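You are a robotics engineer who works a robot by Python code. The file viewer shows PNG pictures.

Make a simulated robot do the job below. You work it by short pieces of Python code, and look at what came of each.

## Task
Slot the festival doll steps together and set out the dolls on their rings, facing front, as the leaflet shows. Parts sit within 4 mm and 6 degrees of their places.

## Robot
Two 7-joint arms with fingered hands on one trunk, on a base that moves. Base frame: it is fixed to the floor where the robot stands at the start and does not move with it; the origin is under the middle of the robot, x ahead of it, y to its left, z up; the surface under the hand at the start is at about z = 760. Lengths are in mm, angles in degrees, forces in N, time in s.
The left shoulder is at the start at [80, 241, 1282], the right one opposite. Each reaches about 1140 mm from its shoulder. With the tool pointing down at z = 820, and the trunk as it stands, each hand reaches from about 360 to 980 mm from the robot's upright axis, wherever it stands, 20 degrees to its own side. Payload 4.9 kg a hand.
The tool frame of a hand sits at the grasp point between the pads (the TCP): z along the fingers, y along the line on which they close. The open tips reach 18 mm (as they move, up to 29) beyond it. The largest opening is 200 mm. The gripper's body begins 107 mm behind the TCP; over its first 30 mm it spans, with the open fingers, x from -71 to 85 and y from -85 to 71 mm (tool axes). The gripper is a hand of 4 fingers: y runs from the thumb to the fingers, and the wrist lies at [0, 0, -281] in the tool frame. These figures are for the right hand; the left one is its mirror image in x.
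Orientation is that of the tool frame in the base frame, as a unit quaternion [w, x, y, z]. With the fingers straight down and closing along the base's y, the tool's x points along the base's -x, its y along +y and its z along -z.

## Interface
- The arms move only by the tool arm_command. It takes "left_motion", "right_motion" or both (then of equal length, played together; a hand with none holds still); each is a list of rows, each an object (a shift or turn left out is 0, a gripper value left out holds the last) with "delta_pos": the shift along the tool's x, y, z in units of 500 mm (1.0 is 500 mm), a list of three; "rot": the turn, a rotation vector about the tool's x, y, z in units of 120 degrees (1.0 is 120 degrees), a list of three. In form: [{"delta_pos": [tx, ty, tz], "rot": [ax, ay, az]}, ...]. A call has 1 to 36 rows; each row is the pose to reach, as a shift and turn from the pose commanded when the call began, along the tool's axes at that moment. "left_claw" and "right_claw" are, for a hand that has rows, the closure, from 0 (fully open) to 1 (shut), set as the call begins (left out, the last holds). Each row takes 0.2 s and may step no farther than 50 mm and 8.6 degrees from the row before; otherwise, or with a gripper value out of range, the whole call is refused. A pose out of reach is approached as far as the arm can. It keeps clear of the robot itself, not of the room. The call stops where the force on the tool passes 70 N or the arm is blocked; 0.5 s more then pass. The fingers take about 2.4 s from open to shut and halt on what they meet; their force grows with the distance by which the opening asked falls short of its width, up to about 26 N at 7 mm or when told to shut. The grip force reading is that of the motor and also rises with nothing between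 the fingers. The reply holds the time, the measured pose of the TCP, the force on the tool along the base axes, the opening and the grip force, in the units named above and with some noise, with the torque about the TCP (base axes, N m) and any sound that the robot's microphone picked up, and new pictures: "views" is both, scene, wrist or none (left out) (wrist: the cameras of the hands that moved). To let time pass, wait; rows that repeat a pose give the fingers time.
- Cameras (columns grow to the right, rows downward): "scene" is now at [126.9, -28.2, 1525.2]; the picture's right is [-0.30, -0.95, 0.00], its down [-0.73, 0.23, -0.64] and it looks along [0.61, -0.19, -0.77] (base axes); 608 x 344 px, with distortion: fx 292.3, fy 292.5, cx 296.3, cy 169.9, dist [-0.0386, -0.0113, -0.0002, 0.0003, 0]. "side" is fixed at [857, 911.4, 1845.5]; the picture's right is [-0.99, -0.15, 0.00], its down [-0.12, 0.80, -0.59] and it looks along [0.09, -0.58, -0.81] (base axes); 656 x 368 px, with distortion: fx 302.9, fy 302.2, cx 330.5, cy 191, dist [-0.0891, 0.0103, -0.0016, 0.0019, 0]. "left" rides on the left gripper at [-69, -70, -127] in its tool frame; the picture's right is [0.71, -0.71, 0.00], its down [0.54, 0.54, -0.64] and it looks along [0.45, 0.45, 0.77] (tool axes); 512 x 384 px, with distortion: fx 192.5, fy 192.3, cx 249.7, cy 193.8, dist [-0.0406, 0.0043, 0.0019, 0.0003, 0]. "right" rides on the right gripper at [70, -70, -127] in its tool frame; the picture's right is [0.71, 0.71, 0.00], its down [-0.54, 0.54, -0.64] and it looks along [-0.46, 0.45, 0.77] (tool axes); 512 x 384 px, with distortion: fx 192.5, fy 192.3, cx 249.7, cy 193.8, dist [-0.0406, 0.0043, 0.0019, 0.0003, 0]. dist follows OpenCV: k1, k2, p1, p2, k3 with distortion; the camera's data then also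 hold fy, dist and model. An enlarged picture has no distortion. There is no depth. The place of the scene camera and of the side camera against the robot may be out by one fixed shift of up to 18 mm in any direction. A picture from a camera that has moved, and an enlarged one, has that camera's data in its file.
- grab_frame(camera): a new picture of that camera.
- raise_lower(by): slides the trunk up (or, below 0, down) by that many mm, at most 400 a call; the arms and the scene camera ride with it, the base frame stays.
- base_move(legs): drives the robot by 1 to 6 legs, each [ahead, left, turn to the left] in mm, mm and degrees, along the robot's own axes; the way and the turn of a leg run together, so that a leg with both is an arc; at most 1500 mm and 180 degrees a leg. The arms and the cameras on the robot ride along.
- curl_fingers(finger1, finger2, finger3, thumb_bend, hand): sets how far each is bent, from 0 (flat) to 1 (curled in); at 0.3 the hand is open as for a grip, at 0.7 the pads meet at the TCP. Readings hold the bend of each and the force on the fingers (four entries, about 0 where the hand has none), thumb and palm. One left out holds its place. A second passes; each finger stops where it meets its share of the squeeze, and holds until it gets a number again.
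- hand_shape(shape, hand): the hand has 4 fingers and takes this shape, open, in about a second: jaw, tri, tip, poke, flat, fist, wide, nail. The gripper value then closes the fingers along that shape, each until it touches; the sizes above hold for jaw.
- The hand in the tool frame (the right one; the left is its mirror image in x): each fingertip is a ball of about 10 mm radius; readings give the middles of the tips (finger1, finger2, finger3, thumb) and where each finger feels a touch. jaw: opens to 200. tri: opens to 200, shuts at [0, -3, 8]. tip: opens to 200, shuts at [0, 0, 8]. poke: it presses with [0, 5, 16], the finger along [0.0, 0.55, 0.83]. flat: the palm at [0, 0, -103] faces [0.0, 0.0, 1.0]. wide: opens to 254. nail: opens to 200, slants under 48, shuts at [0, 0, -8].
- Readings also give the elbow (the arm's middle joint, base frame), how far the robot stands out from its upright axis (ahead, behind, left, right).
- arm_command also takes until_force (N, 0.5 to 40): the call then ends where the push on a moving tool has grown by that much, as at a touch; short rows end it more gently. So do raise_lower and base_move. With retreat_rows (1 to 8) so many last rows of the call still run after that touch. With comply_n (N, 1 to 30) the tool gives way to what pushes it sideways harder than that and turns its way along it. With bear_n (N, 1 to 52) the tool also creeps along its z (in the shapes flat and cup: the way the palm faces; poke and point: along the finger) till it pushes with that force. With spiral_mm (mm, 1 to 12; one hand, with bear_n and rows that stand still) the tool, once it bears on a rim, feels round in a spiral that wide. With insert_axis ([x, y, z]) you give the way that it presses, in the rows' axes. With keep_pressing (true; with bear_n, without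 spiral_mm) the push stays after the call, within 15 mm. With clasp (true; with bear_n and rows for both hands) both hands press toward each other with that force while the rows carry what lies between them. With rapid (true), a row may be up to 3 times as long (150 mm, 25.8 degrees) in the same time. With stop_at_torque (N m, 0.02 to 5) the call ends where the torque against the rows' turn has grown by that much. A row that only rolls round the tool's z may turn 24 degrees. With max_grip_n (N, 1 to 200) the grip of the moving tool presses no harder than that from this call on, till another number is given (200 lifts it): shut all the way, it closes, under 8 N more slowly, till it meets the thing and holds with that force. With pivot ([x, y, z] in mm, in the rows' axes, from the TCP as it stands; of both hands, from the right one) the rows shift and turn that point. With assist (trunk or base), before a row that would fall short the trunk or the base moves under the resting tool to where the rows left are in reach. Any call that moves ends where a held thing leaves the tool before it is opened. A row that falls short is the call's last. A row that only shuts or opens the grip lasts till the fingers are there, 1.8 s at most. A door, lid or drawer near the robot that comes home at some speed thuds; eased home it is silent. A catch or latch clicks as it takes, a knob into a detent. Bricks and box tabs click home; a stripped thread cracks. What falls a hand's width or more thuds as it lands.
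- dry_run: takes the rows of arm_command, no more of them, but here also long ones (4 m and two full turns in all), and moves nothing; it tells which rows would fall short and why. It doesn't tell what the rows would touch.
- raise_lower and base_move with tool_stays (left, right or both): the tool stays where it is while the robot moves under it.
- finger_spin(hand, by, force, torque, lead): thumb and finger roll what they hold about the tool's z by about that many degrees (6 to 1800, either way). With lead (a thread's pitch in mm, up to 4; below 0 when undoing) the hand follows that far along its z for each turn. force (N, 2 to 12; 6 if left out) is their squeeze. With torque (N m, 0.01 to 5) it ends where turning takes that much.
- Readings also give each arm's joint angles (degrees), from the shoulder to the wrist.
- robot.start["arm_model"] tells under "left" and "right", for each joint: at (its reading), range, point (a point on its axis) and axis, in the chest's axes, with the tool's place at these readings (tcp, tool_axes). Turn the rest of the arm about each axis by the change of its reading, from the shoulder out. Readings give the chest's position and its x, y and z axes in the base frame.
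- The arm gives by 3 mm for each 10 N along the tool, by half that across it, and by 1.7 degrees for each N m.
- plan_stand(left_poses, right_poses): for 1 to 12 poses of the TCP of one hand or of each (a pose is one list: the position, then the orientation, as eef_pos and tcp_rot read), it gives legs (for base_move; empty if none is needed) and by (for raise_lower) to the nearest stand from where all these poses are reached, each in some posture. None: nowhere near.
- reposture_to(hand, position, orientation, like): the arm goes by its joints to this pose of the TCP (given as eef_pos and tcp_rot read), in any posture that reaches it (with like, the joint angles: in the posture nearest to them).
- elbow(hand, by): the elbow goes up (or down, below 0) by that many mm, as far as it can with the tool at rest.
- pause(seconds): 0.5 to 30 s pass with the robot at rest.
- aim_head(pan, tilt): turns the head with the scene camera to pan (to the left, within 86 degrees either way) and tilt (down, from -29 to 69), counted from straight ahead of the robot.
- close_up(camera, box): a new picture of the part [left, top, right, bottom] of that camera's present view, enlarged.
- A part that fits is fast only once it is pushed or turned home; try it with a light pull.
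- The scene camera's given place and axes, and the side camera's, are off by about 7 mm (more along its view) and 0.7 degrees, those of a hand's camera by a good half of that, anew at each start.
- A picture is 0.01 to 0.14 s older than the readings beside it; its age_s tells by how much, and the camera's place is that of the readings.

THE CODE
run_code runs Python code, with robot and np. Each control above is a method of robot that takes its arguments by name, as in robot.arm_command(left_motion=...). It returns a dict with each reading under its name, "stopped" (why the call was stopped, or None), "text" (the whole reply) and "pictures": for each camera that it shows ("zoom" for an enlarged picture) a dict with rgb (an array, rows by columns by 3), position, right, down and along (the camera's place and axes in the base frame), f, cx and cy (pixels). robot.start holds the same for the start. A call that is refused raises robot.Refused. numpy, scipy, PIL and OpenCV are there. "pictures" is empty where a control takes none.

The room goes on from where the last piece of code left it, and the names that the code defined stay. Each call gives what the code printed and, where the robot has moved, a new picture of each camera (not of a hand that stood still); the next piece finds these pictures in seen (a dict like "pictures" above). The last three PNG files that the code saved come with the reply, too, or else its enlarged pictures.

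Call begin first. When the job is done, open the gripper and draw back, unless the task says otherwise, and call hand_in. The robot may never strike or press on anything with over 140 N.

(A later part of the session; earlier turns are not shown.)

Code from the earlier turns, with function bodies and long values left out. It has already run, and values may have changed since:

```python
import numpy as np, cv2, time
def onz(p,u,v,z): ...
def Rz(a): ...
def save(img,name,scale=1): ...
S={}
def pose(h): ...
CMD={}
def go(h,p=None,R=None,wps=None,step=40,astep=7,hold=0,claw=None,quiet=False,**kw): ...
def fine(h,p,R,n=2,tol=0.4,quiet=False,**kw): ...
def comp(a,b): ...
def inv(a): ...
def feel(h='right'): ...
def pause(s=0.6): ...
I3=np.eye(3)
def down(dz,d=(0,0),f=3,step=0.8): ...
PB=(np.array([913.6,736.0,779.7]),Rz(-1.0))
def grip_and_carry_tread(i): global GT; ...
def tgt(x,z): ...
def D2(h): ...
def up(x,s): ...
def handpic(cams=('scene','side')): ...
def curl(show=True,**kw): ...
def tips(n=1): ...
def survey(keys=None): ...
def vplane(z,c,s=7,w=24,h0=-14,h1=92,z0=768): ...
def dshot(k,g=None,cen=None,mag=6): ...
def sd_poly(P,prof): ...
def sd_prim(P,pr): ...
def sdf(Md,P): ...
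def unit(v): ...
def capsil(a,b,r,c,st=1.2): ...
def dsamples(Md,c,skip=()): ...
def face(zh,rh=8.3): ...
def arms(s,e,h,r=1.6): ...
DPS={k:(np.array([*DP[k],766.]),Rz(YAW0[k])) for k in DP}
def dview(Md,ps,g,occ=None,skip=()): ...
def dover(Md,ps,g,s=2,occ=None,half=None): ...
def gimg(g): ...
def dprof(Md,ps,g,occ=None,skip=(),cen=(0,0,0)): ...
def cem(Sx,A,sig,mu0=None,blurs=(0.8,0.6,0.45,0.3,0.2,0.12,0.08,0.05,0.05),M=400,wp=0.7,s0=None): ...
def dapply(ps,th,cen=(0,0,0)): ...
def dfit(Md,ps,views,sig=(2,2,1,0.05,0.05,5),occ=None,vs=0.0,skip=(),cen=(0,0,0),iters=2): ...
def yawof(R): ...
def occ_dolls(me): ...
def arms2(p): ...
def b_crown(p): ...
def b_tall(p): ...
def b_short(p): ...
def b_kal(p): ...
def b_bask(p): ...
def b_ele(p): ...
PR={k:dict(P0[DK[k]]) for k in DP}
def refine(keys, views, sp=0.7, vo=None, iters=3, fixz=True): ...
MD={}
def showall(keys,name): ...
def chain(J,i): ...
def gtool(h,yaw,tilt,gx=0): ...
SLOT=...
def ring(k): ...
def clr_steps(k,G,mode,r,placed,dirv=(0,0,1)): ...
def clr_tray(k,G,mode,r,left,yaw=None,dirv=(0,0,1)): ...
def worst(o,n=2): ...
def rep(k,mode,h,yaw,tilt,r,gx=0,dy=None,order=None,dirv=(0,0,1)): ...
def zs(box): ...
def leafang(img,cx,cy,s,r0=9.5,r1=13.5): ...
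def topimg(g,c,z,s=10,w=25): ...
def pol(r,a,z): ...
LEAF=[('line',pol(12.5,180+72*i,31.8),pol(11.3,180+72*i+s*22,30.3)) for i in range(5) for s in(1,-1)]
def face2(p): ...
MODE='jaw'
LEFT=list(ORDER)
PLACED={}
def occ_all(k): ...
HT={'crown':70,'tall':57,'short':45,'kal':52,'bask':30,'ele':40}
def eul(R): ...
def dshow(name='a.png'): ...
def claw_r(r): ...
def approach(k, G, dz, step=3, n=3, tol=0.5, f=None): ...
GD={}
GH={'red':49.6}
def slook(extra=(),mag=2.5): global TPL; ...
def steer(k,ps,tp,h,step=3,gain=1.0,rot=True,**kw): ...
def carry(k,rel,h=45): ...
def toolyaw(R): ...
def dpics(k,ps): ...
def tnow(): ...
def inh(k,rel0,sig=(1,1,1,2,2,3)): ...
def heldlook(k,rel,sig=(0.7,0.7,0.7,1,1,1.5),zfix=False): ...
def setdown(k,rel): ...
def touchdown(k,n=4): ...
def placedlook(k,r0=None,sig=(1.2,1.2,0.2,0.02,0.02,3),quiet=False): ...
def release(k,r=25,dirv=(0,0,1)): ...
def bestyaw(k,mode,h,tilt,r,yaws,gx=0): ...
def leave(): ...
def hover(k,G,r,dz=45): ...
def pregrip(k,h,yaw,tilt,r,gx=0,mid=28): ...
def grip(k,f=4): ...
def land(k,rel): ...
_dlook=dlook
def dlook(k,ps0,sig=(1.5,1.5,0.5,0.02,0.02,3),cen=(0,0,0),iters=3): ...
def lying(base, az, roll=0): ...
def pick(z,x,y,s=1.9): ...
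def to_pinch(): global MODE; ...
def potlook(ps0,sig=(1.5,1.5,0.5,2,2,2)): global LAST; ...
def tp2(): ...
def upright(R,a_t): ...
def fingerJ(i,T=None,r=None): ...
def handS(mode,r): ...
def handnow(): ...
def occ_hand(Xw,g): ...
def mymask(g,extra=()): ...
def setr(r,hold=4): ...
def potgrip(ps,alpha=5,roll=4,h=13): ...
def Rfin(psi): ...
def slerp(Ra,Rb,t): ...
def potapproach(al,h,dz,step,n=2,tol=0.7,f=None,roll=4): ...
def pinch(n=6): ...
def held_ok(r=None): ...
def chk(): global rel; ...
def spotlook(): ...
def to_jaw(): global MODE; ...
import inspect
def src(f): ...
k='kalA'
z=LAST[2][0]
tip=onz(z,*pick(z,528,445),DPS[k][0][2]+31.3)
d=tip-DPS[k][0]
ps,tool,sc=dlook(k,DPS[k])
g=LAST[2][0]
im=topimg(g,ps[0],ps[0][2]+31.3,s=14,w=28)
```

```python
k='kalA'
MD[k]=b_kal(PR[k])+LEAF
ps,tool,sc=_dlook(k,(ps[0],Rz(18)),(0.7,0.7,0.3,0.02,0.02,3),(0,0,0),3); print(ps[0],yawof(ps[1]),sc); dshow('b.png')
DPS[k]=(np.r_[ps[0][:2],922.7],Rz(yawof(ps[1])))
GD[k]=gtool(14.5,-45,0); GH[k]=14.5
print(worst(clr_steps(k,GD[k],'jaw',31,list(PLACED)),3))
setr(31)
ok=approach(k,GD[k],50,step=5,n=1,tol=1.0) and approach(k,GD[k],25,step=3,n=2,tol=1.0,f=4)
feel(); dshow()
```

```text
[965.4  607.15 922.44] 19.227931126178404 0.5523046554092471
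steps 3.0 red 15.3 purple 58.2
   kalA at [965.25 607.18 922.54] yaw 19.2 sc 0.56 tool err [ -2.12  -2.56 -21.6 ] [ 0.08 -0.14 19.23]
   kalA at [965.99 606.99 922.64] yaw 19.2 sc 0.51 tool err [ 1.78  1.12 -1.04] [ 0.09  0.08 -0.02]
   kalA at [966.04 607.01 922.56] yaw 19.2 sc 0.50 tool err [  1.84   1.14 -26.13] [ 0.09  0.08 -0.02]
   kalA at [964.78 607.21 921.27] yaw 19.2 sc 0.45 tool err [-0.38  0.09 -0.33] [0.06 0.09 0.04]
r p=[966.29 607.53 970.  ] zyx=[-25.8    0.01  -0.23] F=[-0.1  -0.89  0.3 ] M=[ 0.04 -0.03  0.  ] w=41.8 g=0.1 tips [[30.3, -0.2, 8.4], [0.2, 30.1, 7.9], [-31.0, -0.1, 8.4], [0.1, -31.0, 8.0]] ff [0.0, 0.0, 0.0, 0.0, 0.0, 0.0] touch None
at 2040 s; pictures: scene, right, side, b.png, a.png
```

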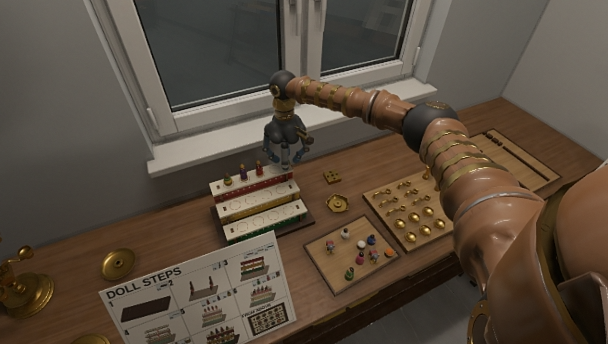

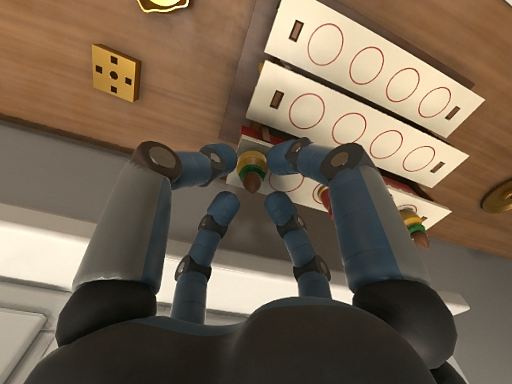

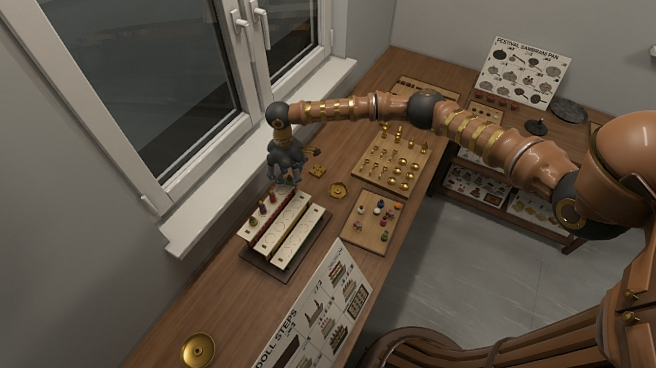

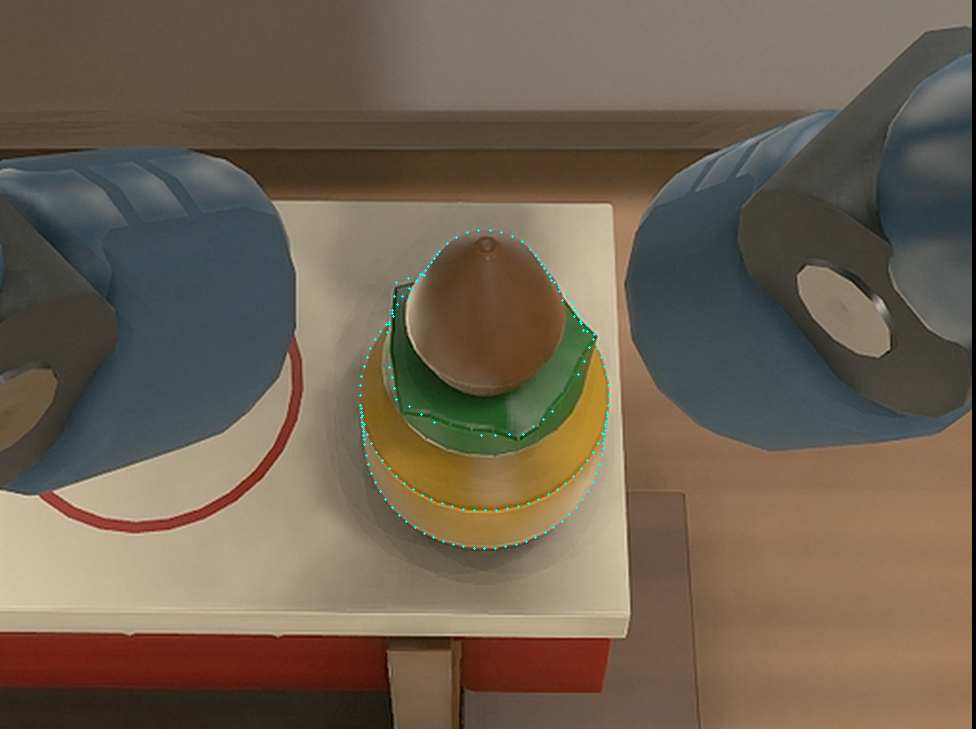

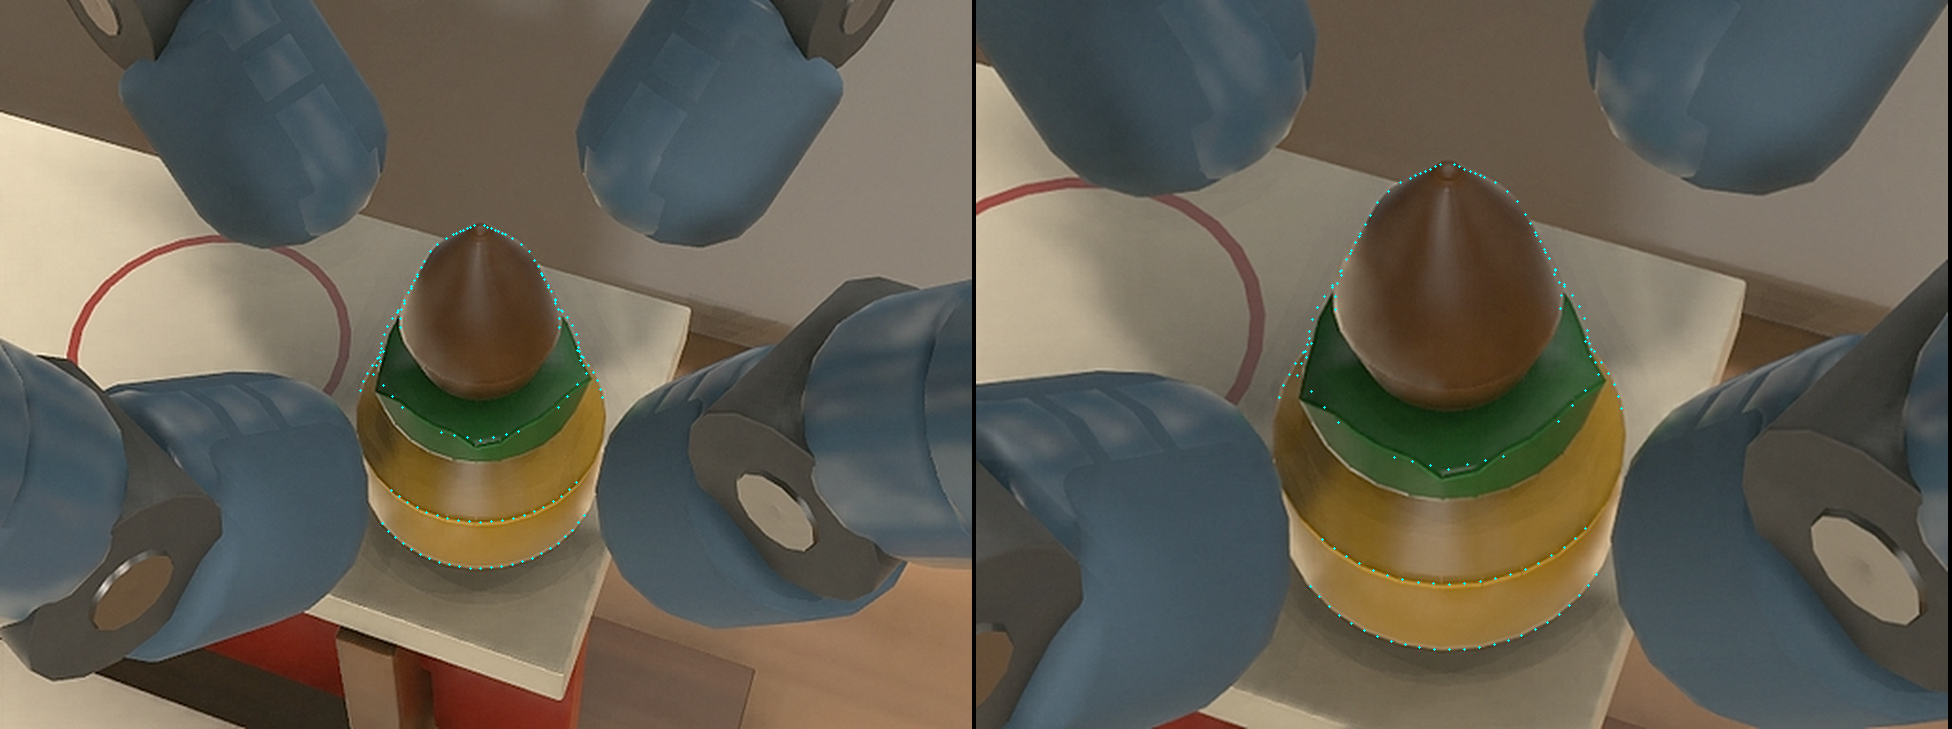

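```python
ok=approach(k,GD[k],10,step=2,n=2,tol=1.0,f=4) and approach(k,GD[k],0.8,step=1.2,n=2,tol=0.7,f=4)
feel(); dshow()
```

```text
kalA at [964.65 607.18 921.52] yaw 19.2 sc 0.45 tool err [ -0.51   0.06 -15.08] [0.06 0.09 0.04]
   kalA at [964.97 607.27 922.72] yaw 19.2 sc 0.48 tool err [ 0.62 -0.09  0.48] [ 0.12  0.07 -0.01]
   kalA at [964.96 607.27 922.72] yaw 19.2 sc 0.48 tool err [ 0.6  -0.09 -8.72] [ 0.12  0.07 -0.01]
   kalA at [964.5  608.66 921.97] yaw 19.2 sc 0.45 tool err [-0.86 -0.22  0.6 ] [0.02 0.11 0.1 ]
   kalA at [965.18 607.56 922.18] yaw 19.2 sc 0.47 tool err [-0.22  0.55  0.16] [0.13 0.06 0.14]
r p=[967.   607.04 945.5 ] zyx=[-25.8    0.01  -0.23] F=[-0.29  0.21 -0.1 ] M=[0.02 0.02 0.  ] w=41.8 g=0.0 tips [[30.3, -0.2, 8.4], [0.2, 30.1, 7.9], [-31.0, -0.1, 8.4], [0.1, -31.0, 8.0]] ff [0.0, 0.0, 0.1, 0.0, 0.0, 0.0] touch None
at 2046 s; pictures: scene, right, side, a.png
```

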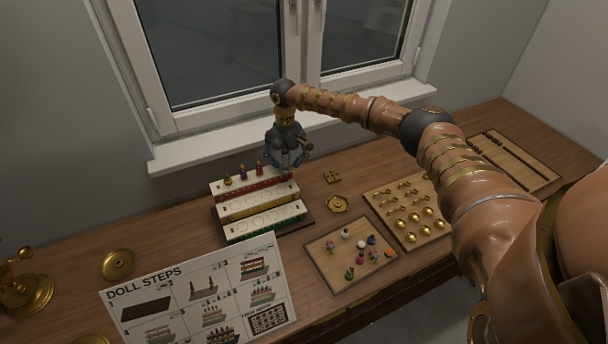

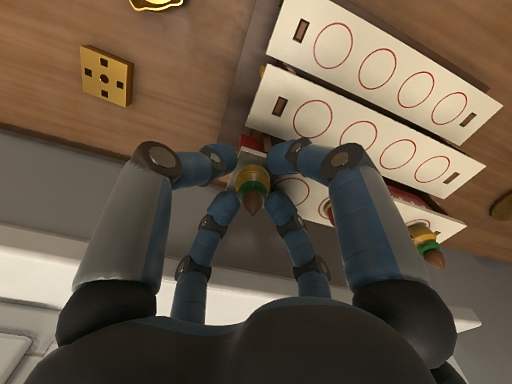

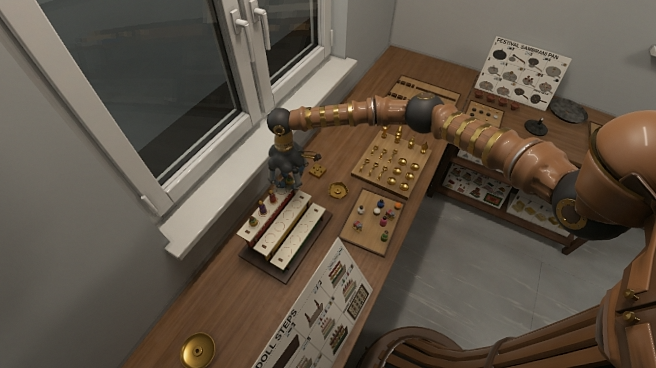

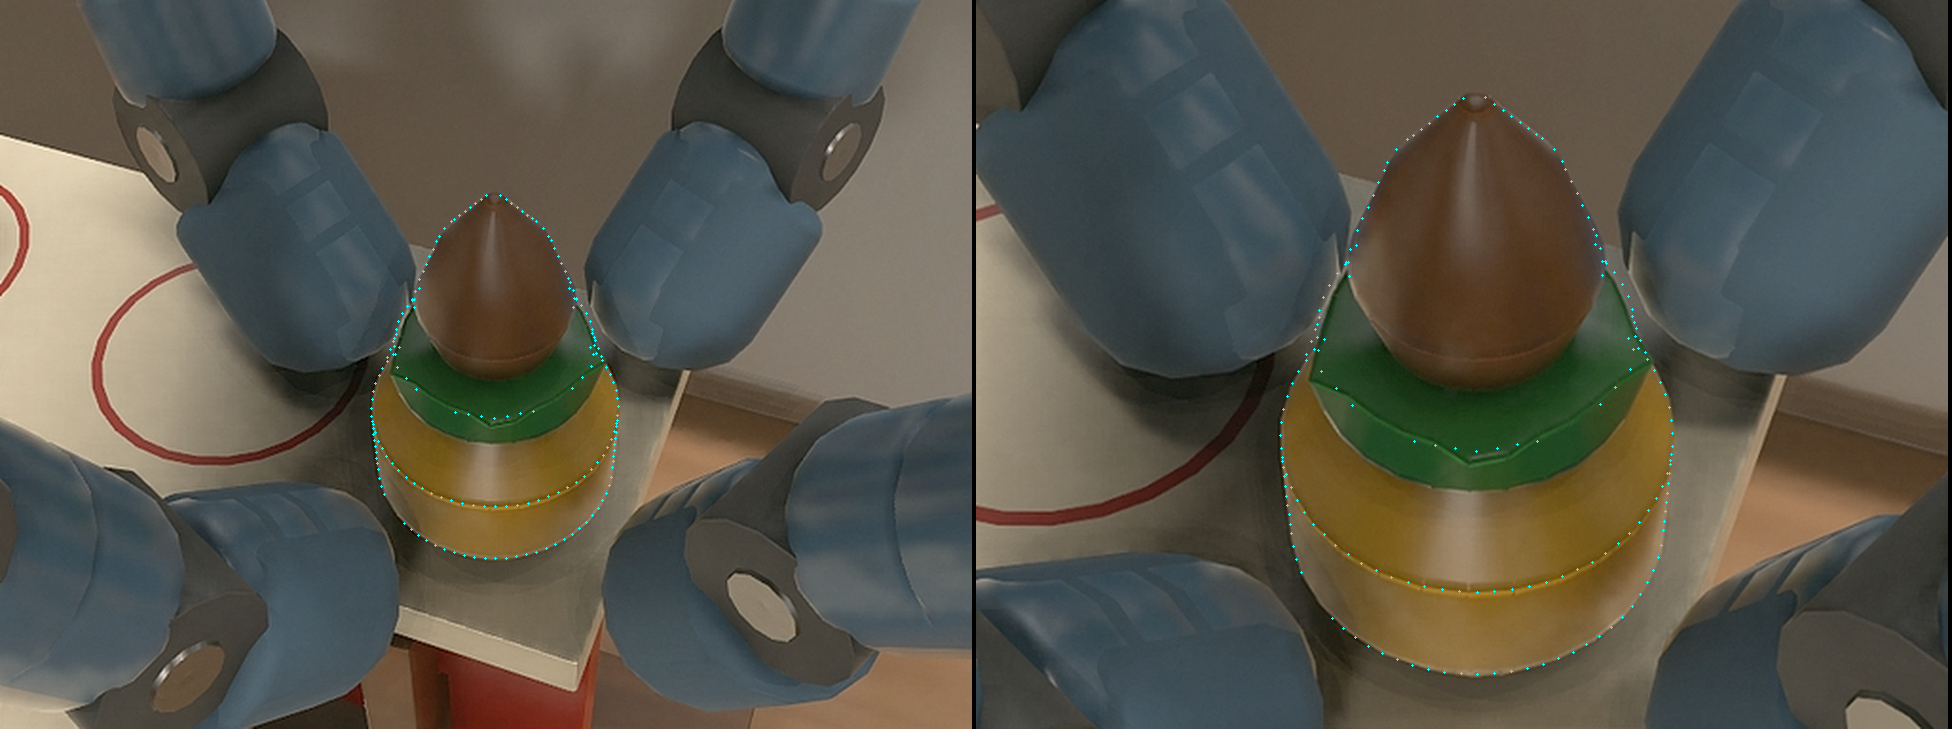

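```python
rel=comp(inv(LAST[3]['tool']),LAST[1])
r=go('right',claw=1.0,hold=8,max_grip_n=4,quiet=True); pause(1); feel(); print(r['stopped'])
rel,ps,tool=inh(k,(rel[0]+[0.2,0.5,-1],rel[1]),sig=(1.2,1.2,1.2,2,2,2)); dshow()
```

```text
r p=[967.   607.04 945.5 ] zyx=[-25.8    0.01  -0.23] F=[ 0.67 -0.08  0.9 ] M=[-0.04 -0.   -0.02] w=25.3 g=4.0 tips [[23.1, 0.0, 7.8], [0.1, 22.7, 7.3], [-23.4, -0.3, 8.6], [-0.1, -21.2, 8.2]] ff [3.8, 4.4, 3.3, 0.0, 4.3, 0.0] touch [[14.9, 1.0, 7.9], [0.2, 15.9, 8.3], [-14.9, -0.5, 8.2], [-0.1, -13.9, 7.8]]
None
   in hand: grip point [0.01 0.58 8.38] doll rpy [-0.62 -0.02 19.24] base z 922.4 sc 0.45
at 2050 s; pictures: scene, right, side, a.png
```

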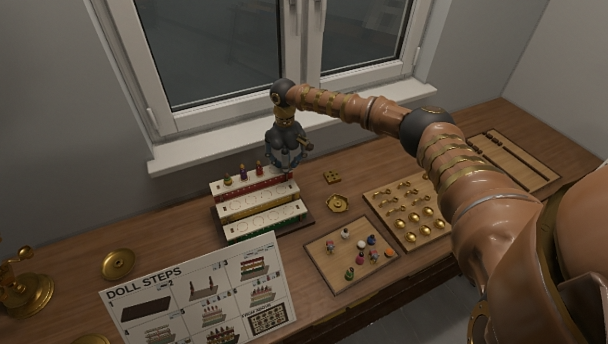

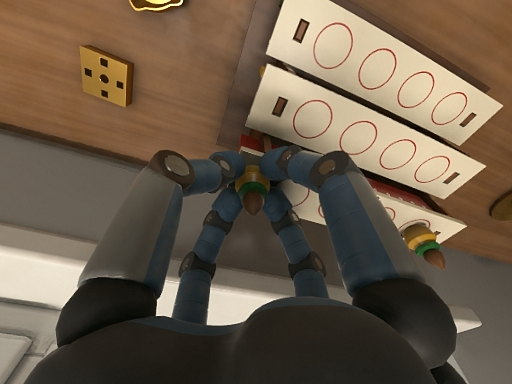

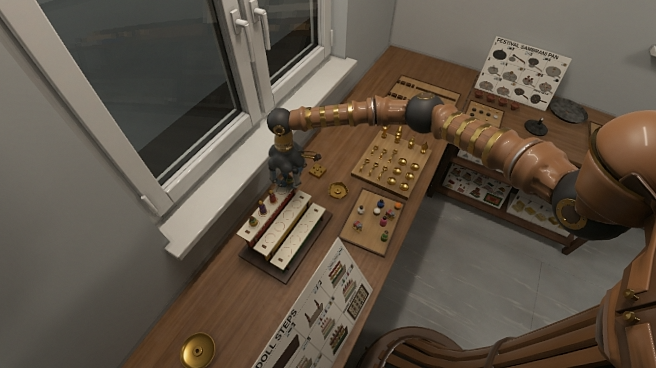

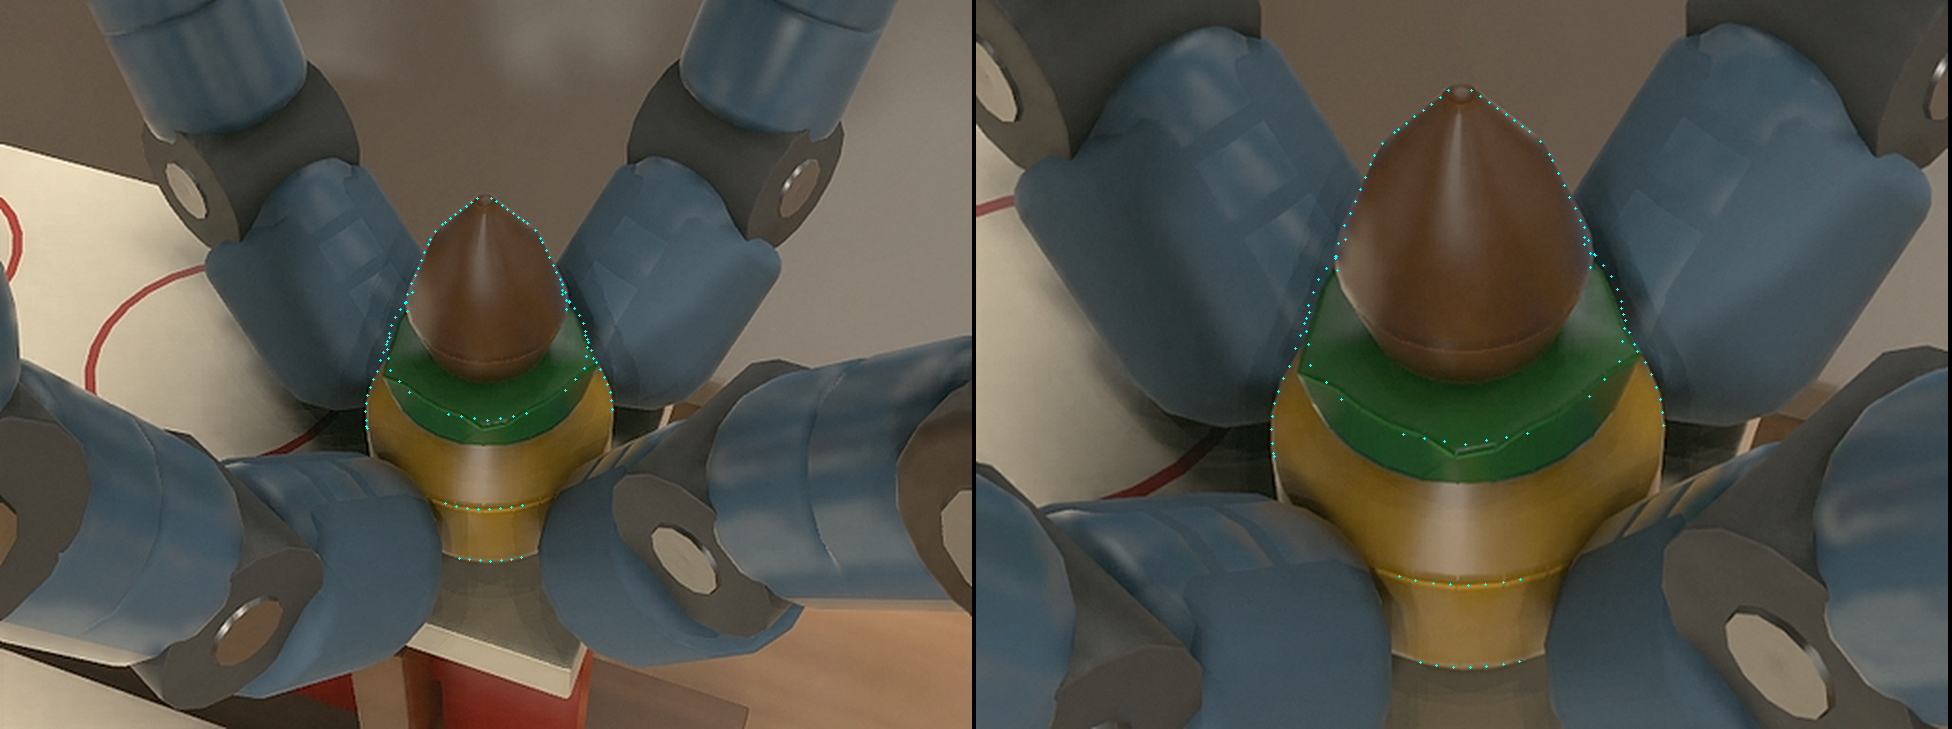

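```python
def okj(r=None):
    ff=S['right_finger forces']; assert (r is None or not r['stopped']) and min(ff[0],ff[1],ff[2],ff[4])>0.7, ('LOST?',r and r['stopped'],ff)
r=go('right',CMD['right'][0]+[0,0,10],step=1.2,hold=2,quiet=True); okj(r)
rel,ps,tool=inh(k,rel,sig=(0.7,0.7,0.7,1.5,1.5,1.5)); assert ps[0][2]>928
T=comp(comp(PB,(ring(k)+[0,0,12],I3)),inv(rel))
r=go('right',T[0],T[1],step=3,astep=2,hold=3,quiet=True); okj(r); feel()
rel,ps,tp,e,a=heldlook(k,rel); dshow()
```

```text
in hand: grip point [-0.09  0.71  8.42] doll rpy [ 0.02 -0.68 19.39] base z 933.3 sc 0.44
r p=[973.74 649.62 956.1 ] zyx=[-45.92   0.88  -0.27] F=[-0.03 -1.08  0.  ] M=[ 0.02  0.01 -0.03] w=25.0 g=3.7 tips [[23.1, 0.0, 7.8], [0.1, 22.7, 7.3], [-23.4, -0.3, 8.6], [-0.1, -21.2, 8.2]] ff [4.1, 4.1, 3.4, 0.0, 3.7, 0.0] touch [[14.7, 1.1, 8.0], [0.3, 16.3, 8.7], [-15.1, 0.8, 7.5], [0.1, -13.8, 8.1]]
   in hand: grip point [0.16 0.73 8.61] doll rpy [ 0.03  1.48 -0.87] base z 932.9 sc 0.43
   vs ring [-1.14 -0.31 10.15] rpy [0.04 1.5  0.18] | steps [913.89 735.71 779.72] inl 0.89 n 1753
at 2057 s; pictures: scene, right, side, a.png
```

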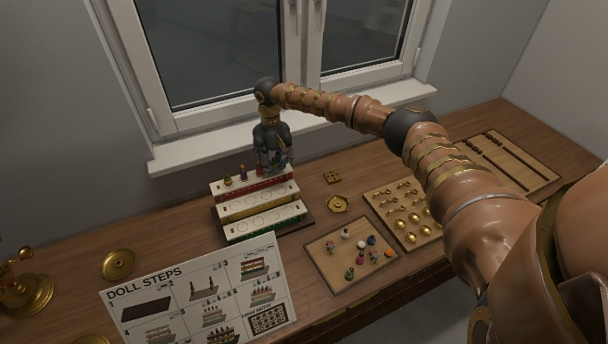

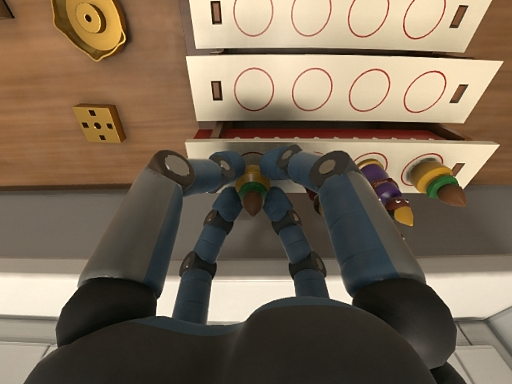

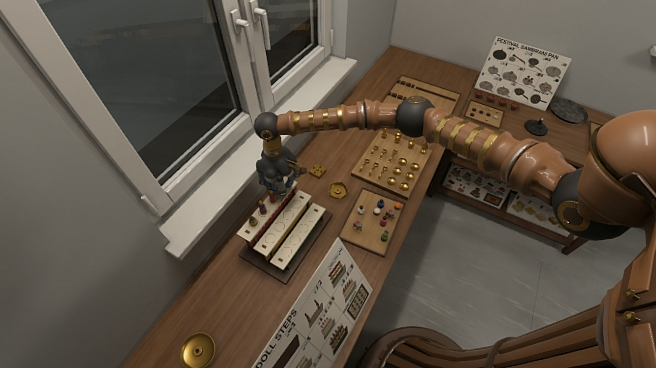

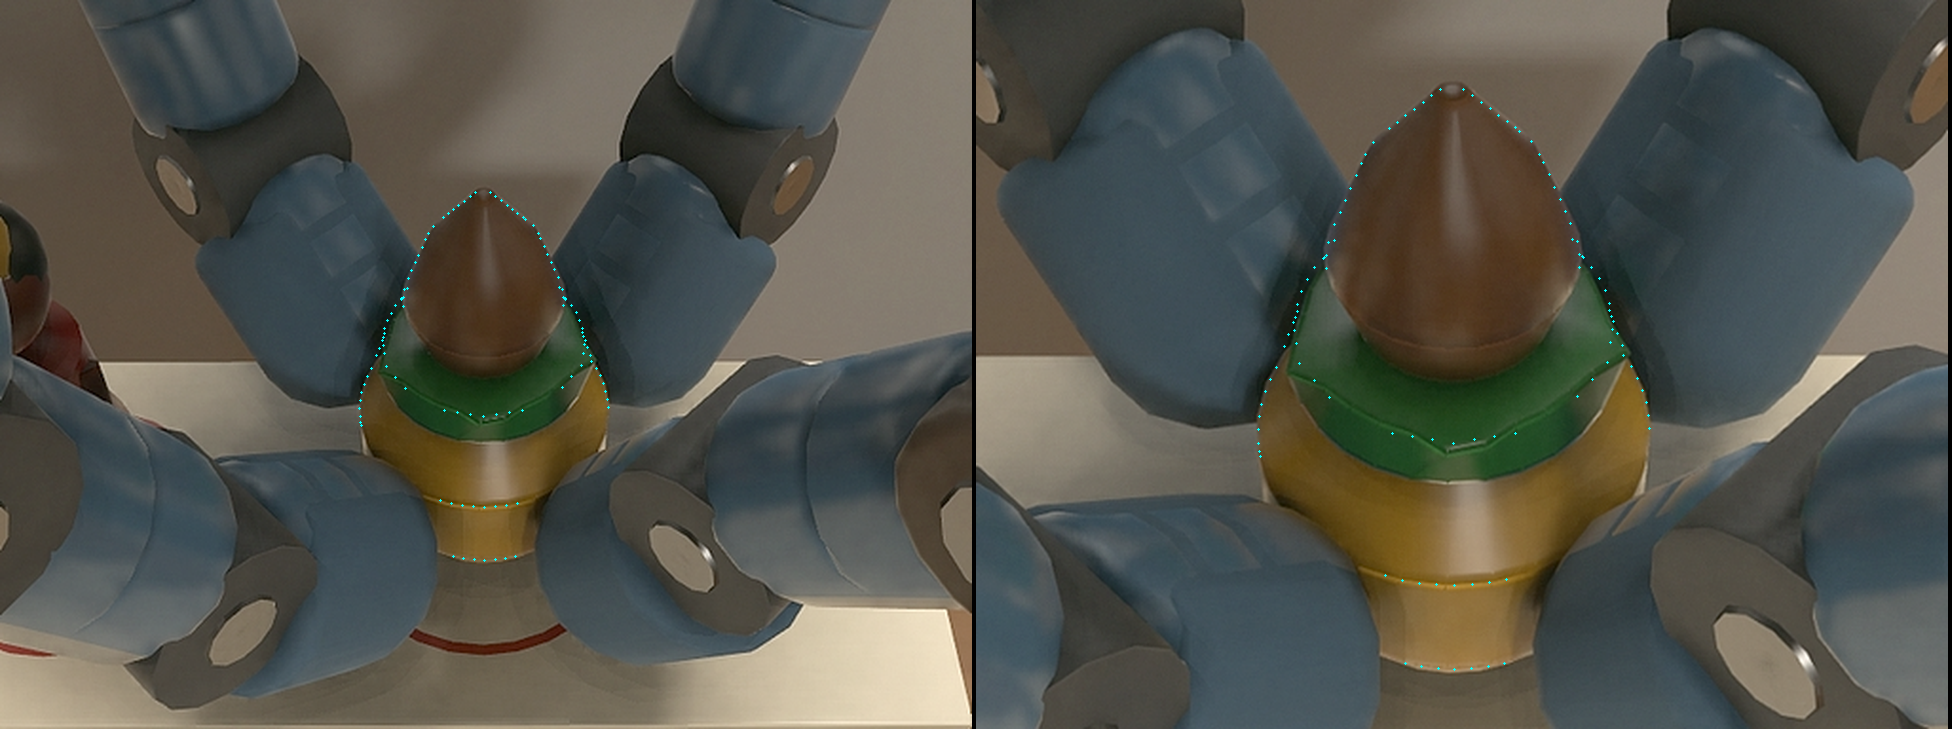

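```python
steer(k,ps,tp,4.5,step=1.5,rot=True); okj(); rel,ps,tp,e,a=heldlook(k,rel)
r=down(e[2]+1.5,d=-0.6*e[:2],f=2.5,step=0.5); pause(1); print(S.get('right_mean force'))
if (S.get('right_mean force') or [0,0,0])[2]<0.8: touchdown(k,3)
rel,ps,tp,e,a=heldlook(k,rel,zfix=True); feel(); dshow()
```

```text
in hand: grip point [0.17 0.84 8.87] doll rpy [ 0.2  -0.71 -1.31] base z 926.4 sc 0.45
   vs ring [0.56 1.05 4.39] rpy [ 0.28 -0.7  -0.36] | steps [914.95 735.   778.91] inl 0.88 n 1692
r p=[973.36 648.62 945.9 ] zyx=[-46.43  -0.56  -0.6 ] F=[0.53 0.3  0.3 ] M=[ 0.01 -0.02 -0.04] w=26.0 g=3.3
[-0.04, 0.35, -0.04]
r p=[975.21 650.26 945.3 ] zyx=[-46.43  -0.45  -0.58] F=[-0.57  0.11  1.5 ] M=[ 0.02  0.02 -0.01] w=26.2 g=2.6
   mean F [0.15, -0.11, 0.79]
STOPPED: stopped in row 3 (right hand): the force on the tool changed by as much as was asked; the commanded pose now lies on the row's line, as far along as the tool got
r p=[973.77 651.01 945.5 ] zyx=[-46.43  -0.45  -0.58] F=[-0.09  0.82  1.1 ] M=[0.02 0.02 0.02] w=26.7 g=3.7
   mean F [0.18, 0.19, 1.71]
   in hand: grip point [0.31 0.98 8.14] doll rpy [-0.17  0.03 -1.37] base z 922.2 sc 0.44
   (raw [-0.25  0.53 -0.55] )
   vs ring [-0.69  0.53  0.  ] rpy [-0.06 -0.   -0.35] | steps [914.1  735.59 779.64] inl 0.87 n 1682
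r p=[973.8  650.91 945.8 ] zyx=[-46.43  -0.56  -0.6 ] F=[-0.65  0.61  2.2 ] M=[ 0.04 -0.02 -0.01] w=26.0 g=4.0 tips [[22.8, 0.0, 7.4], [0.2, 24.2, 8.1], [-23.1, -0.2, 8.2], [0.7, -21.7, 7.9]] ff [3.1, 3.7, 3.0, 0.1, 3.3, 0.0] touch [[15.3, 0.8, 8.8], [-0.6, 16.3, 7.8], [-15.1, 0.4, 9.0], [0.1, -14.5, 8.5]]
at 2069 s; pictures: scene, right, side, a.png
```

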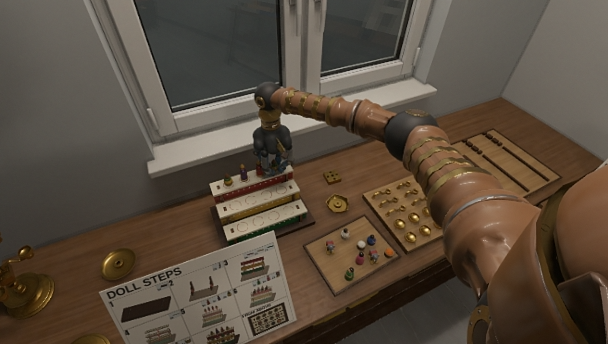

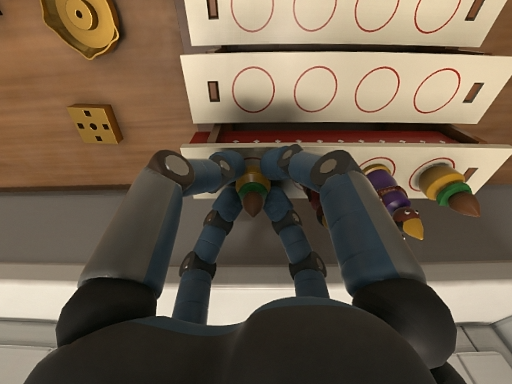

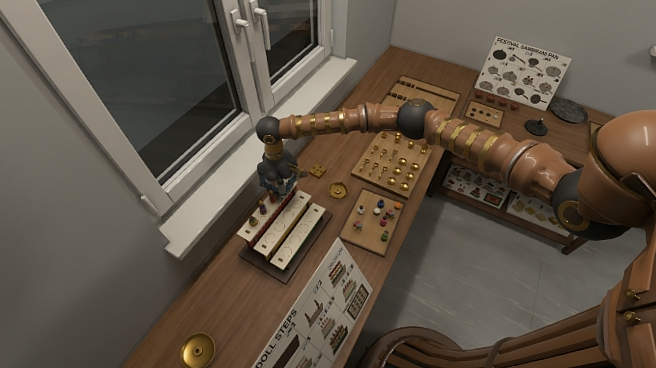

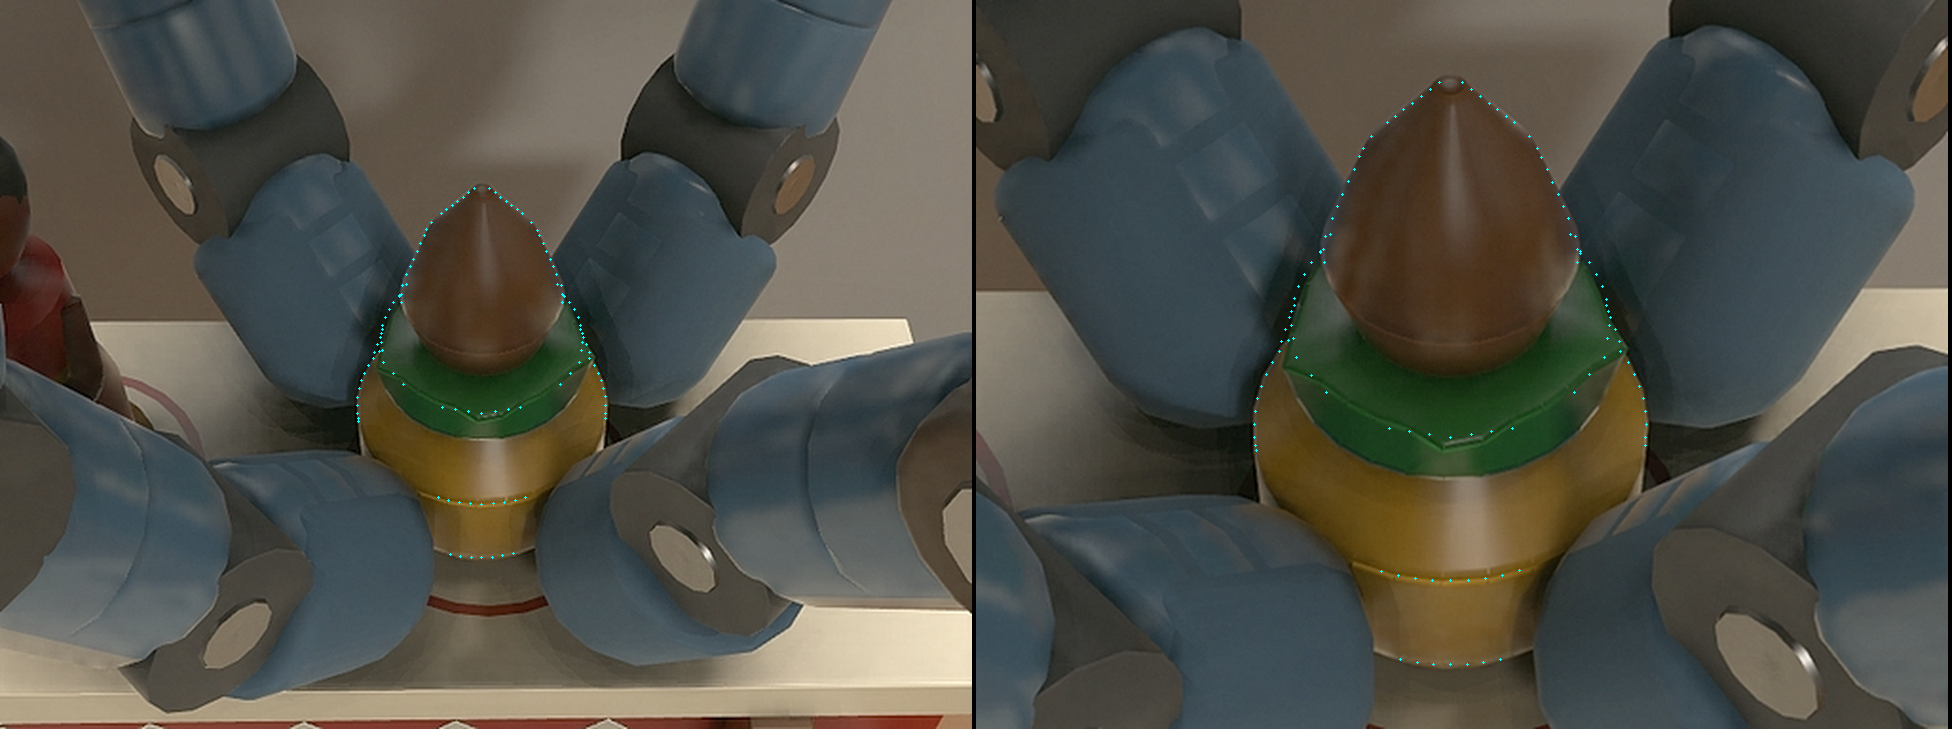

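```python
PLACED[k]=(ring(k)+e,Rz(-0.3))
release(k,r=31)
p,R=CMD['right']; go('right',p+[0,0,25],R,step=6,hold=2,quiet=True)
placedlook(k); dshow()
```

```text
r p=[973.64 651.07 945.1 ] zyx=[-46.43  -0.56  -0.6 ] F=[0.19 0.07 0.1 ] M=[ 0.01 -0.01  0.01] w=41.0 g=0.0 tips [[31.2, 0.6, 8.4], [-0.3, 30.9, 8.1], [-31.4, -0.3, 7.9], [-0.1, -30.2, 8.7]] ff [0.1, 0.0, 0.0, 0.1, 0.1, 0.0] touch None
PLACED kalA off ring [-0.68  0.13] (dz -0.1) yaw -0.3 sc 0.45 inl 0.87
PLACED kalA off ring [-0.55  0.11] (dz -0.1) yaw -0.3 sc 0.45 inl 0.86
PLACED kalA off ring [-0.52  0.2 ] (dz -0.0) yaw -0.3 sc 0.53 inl 0.88
at 2079 s; pictures: scene, right, side, b.png, a.png
```

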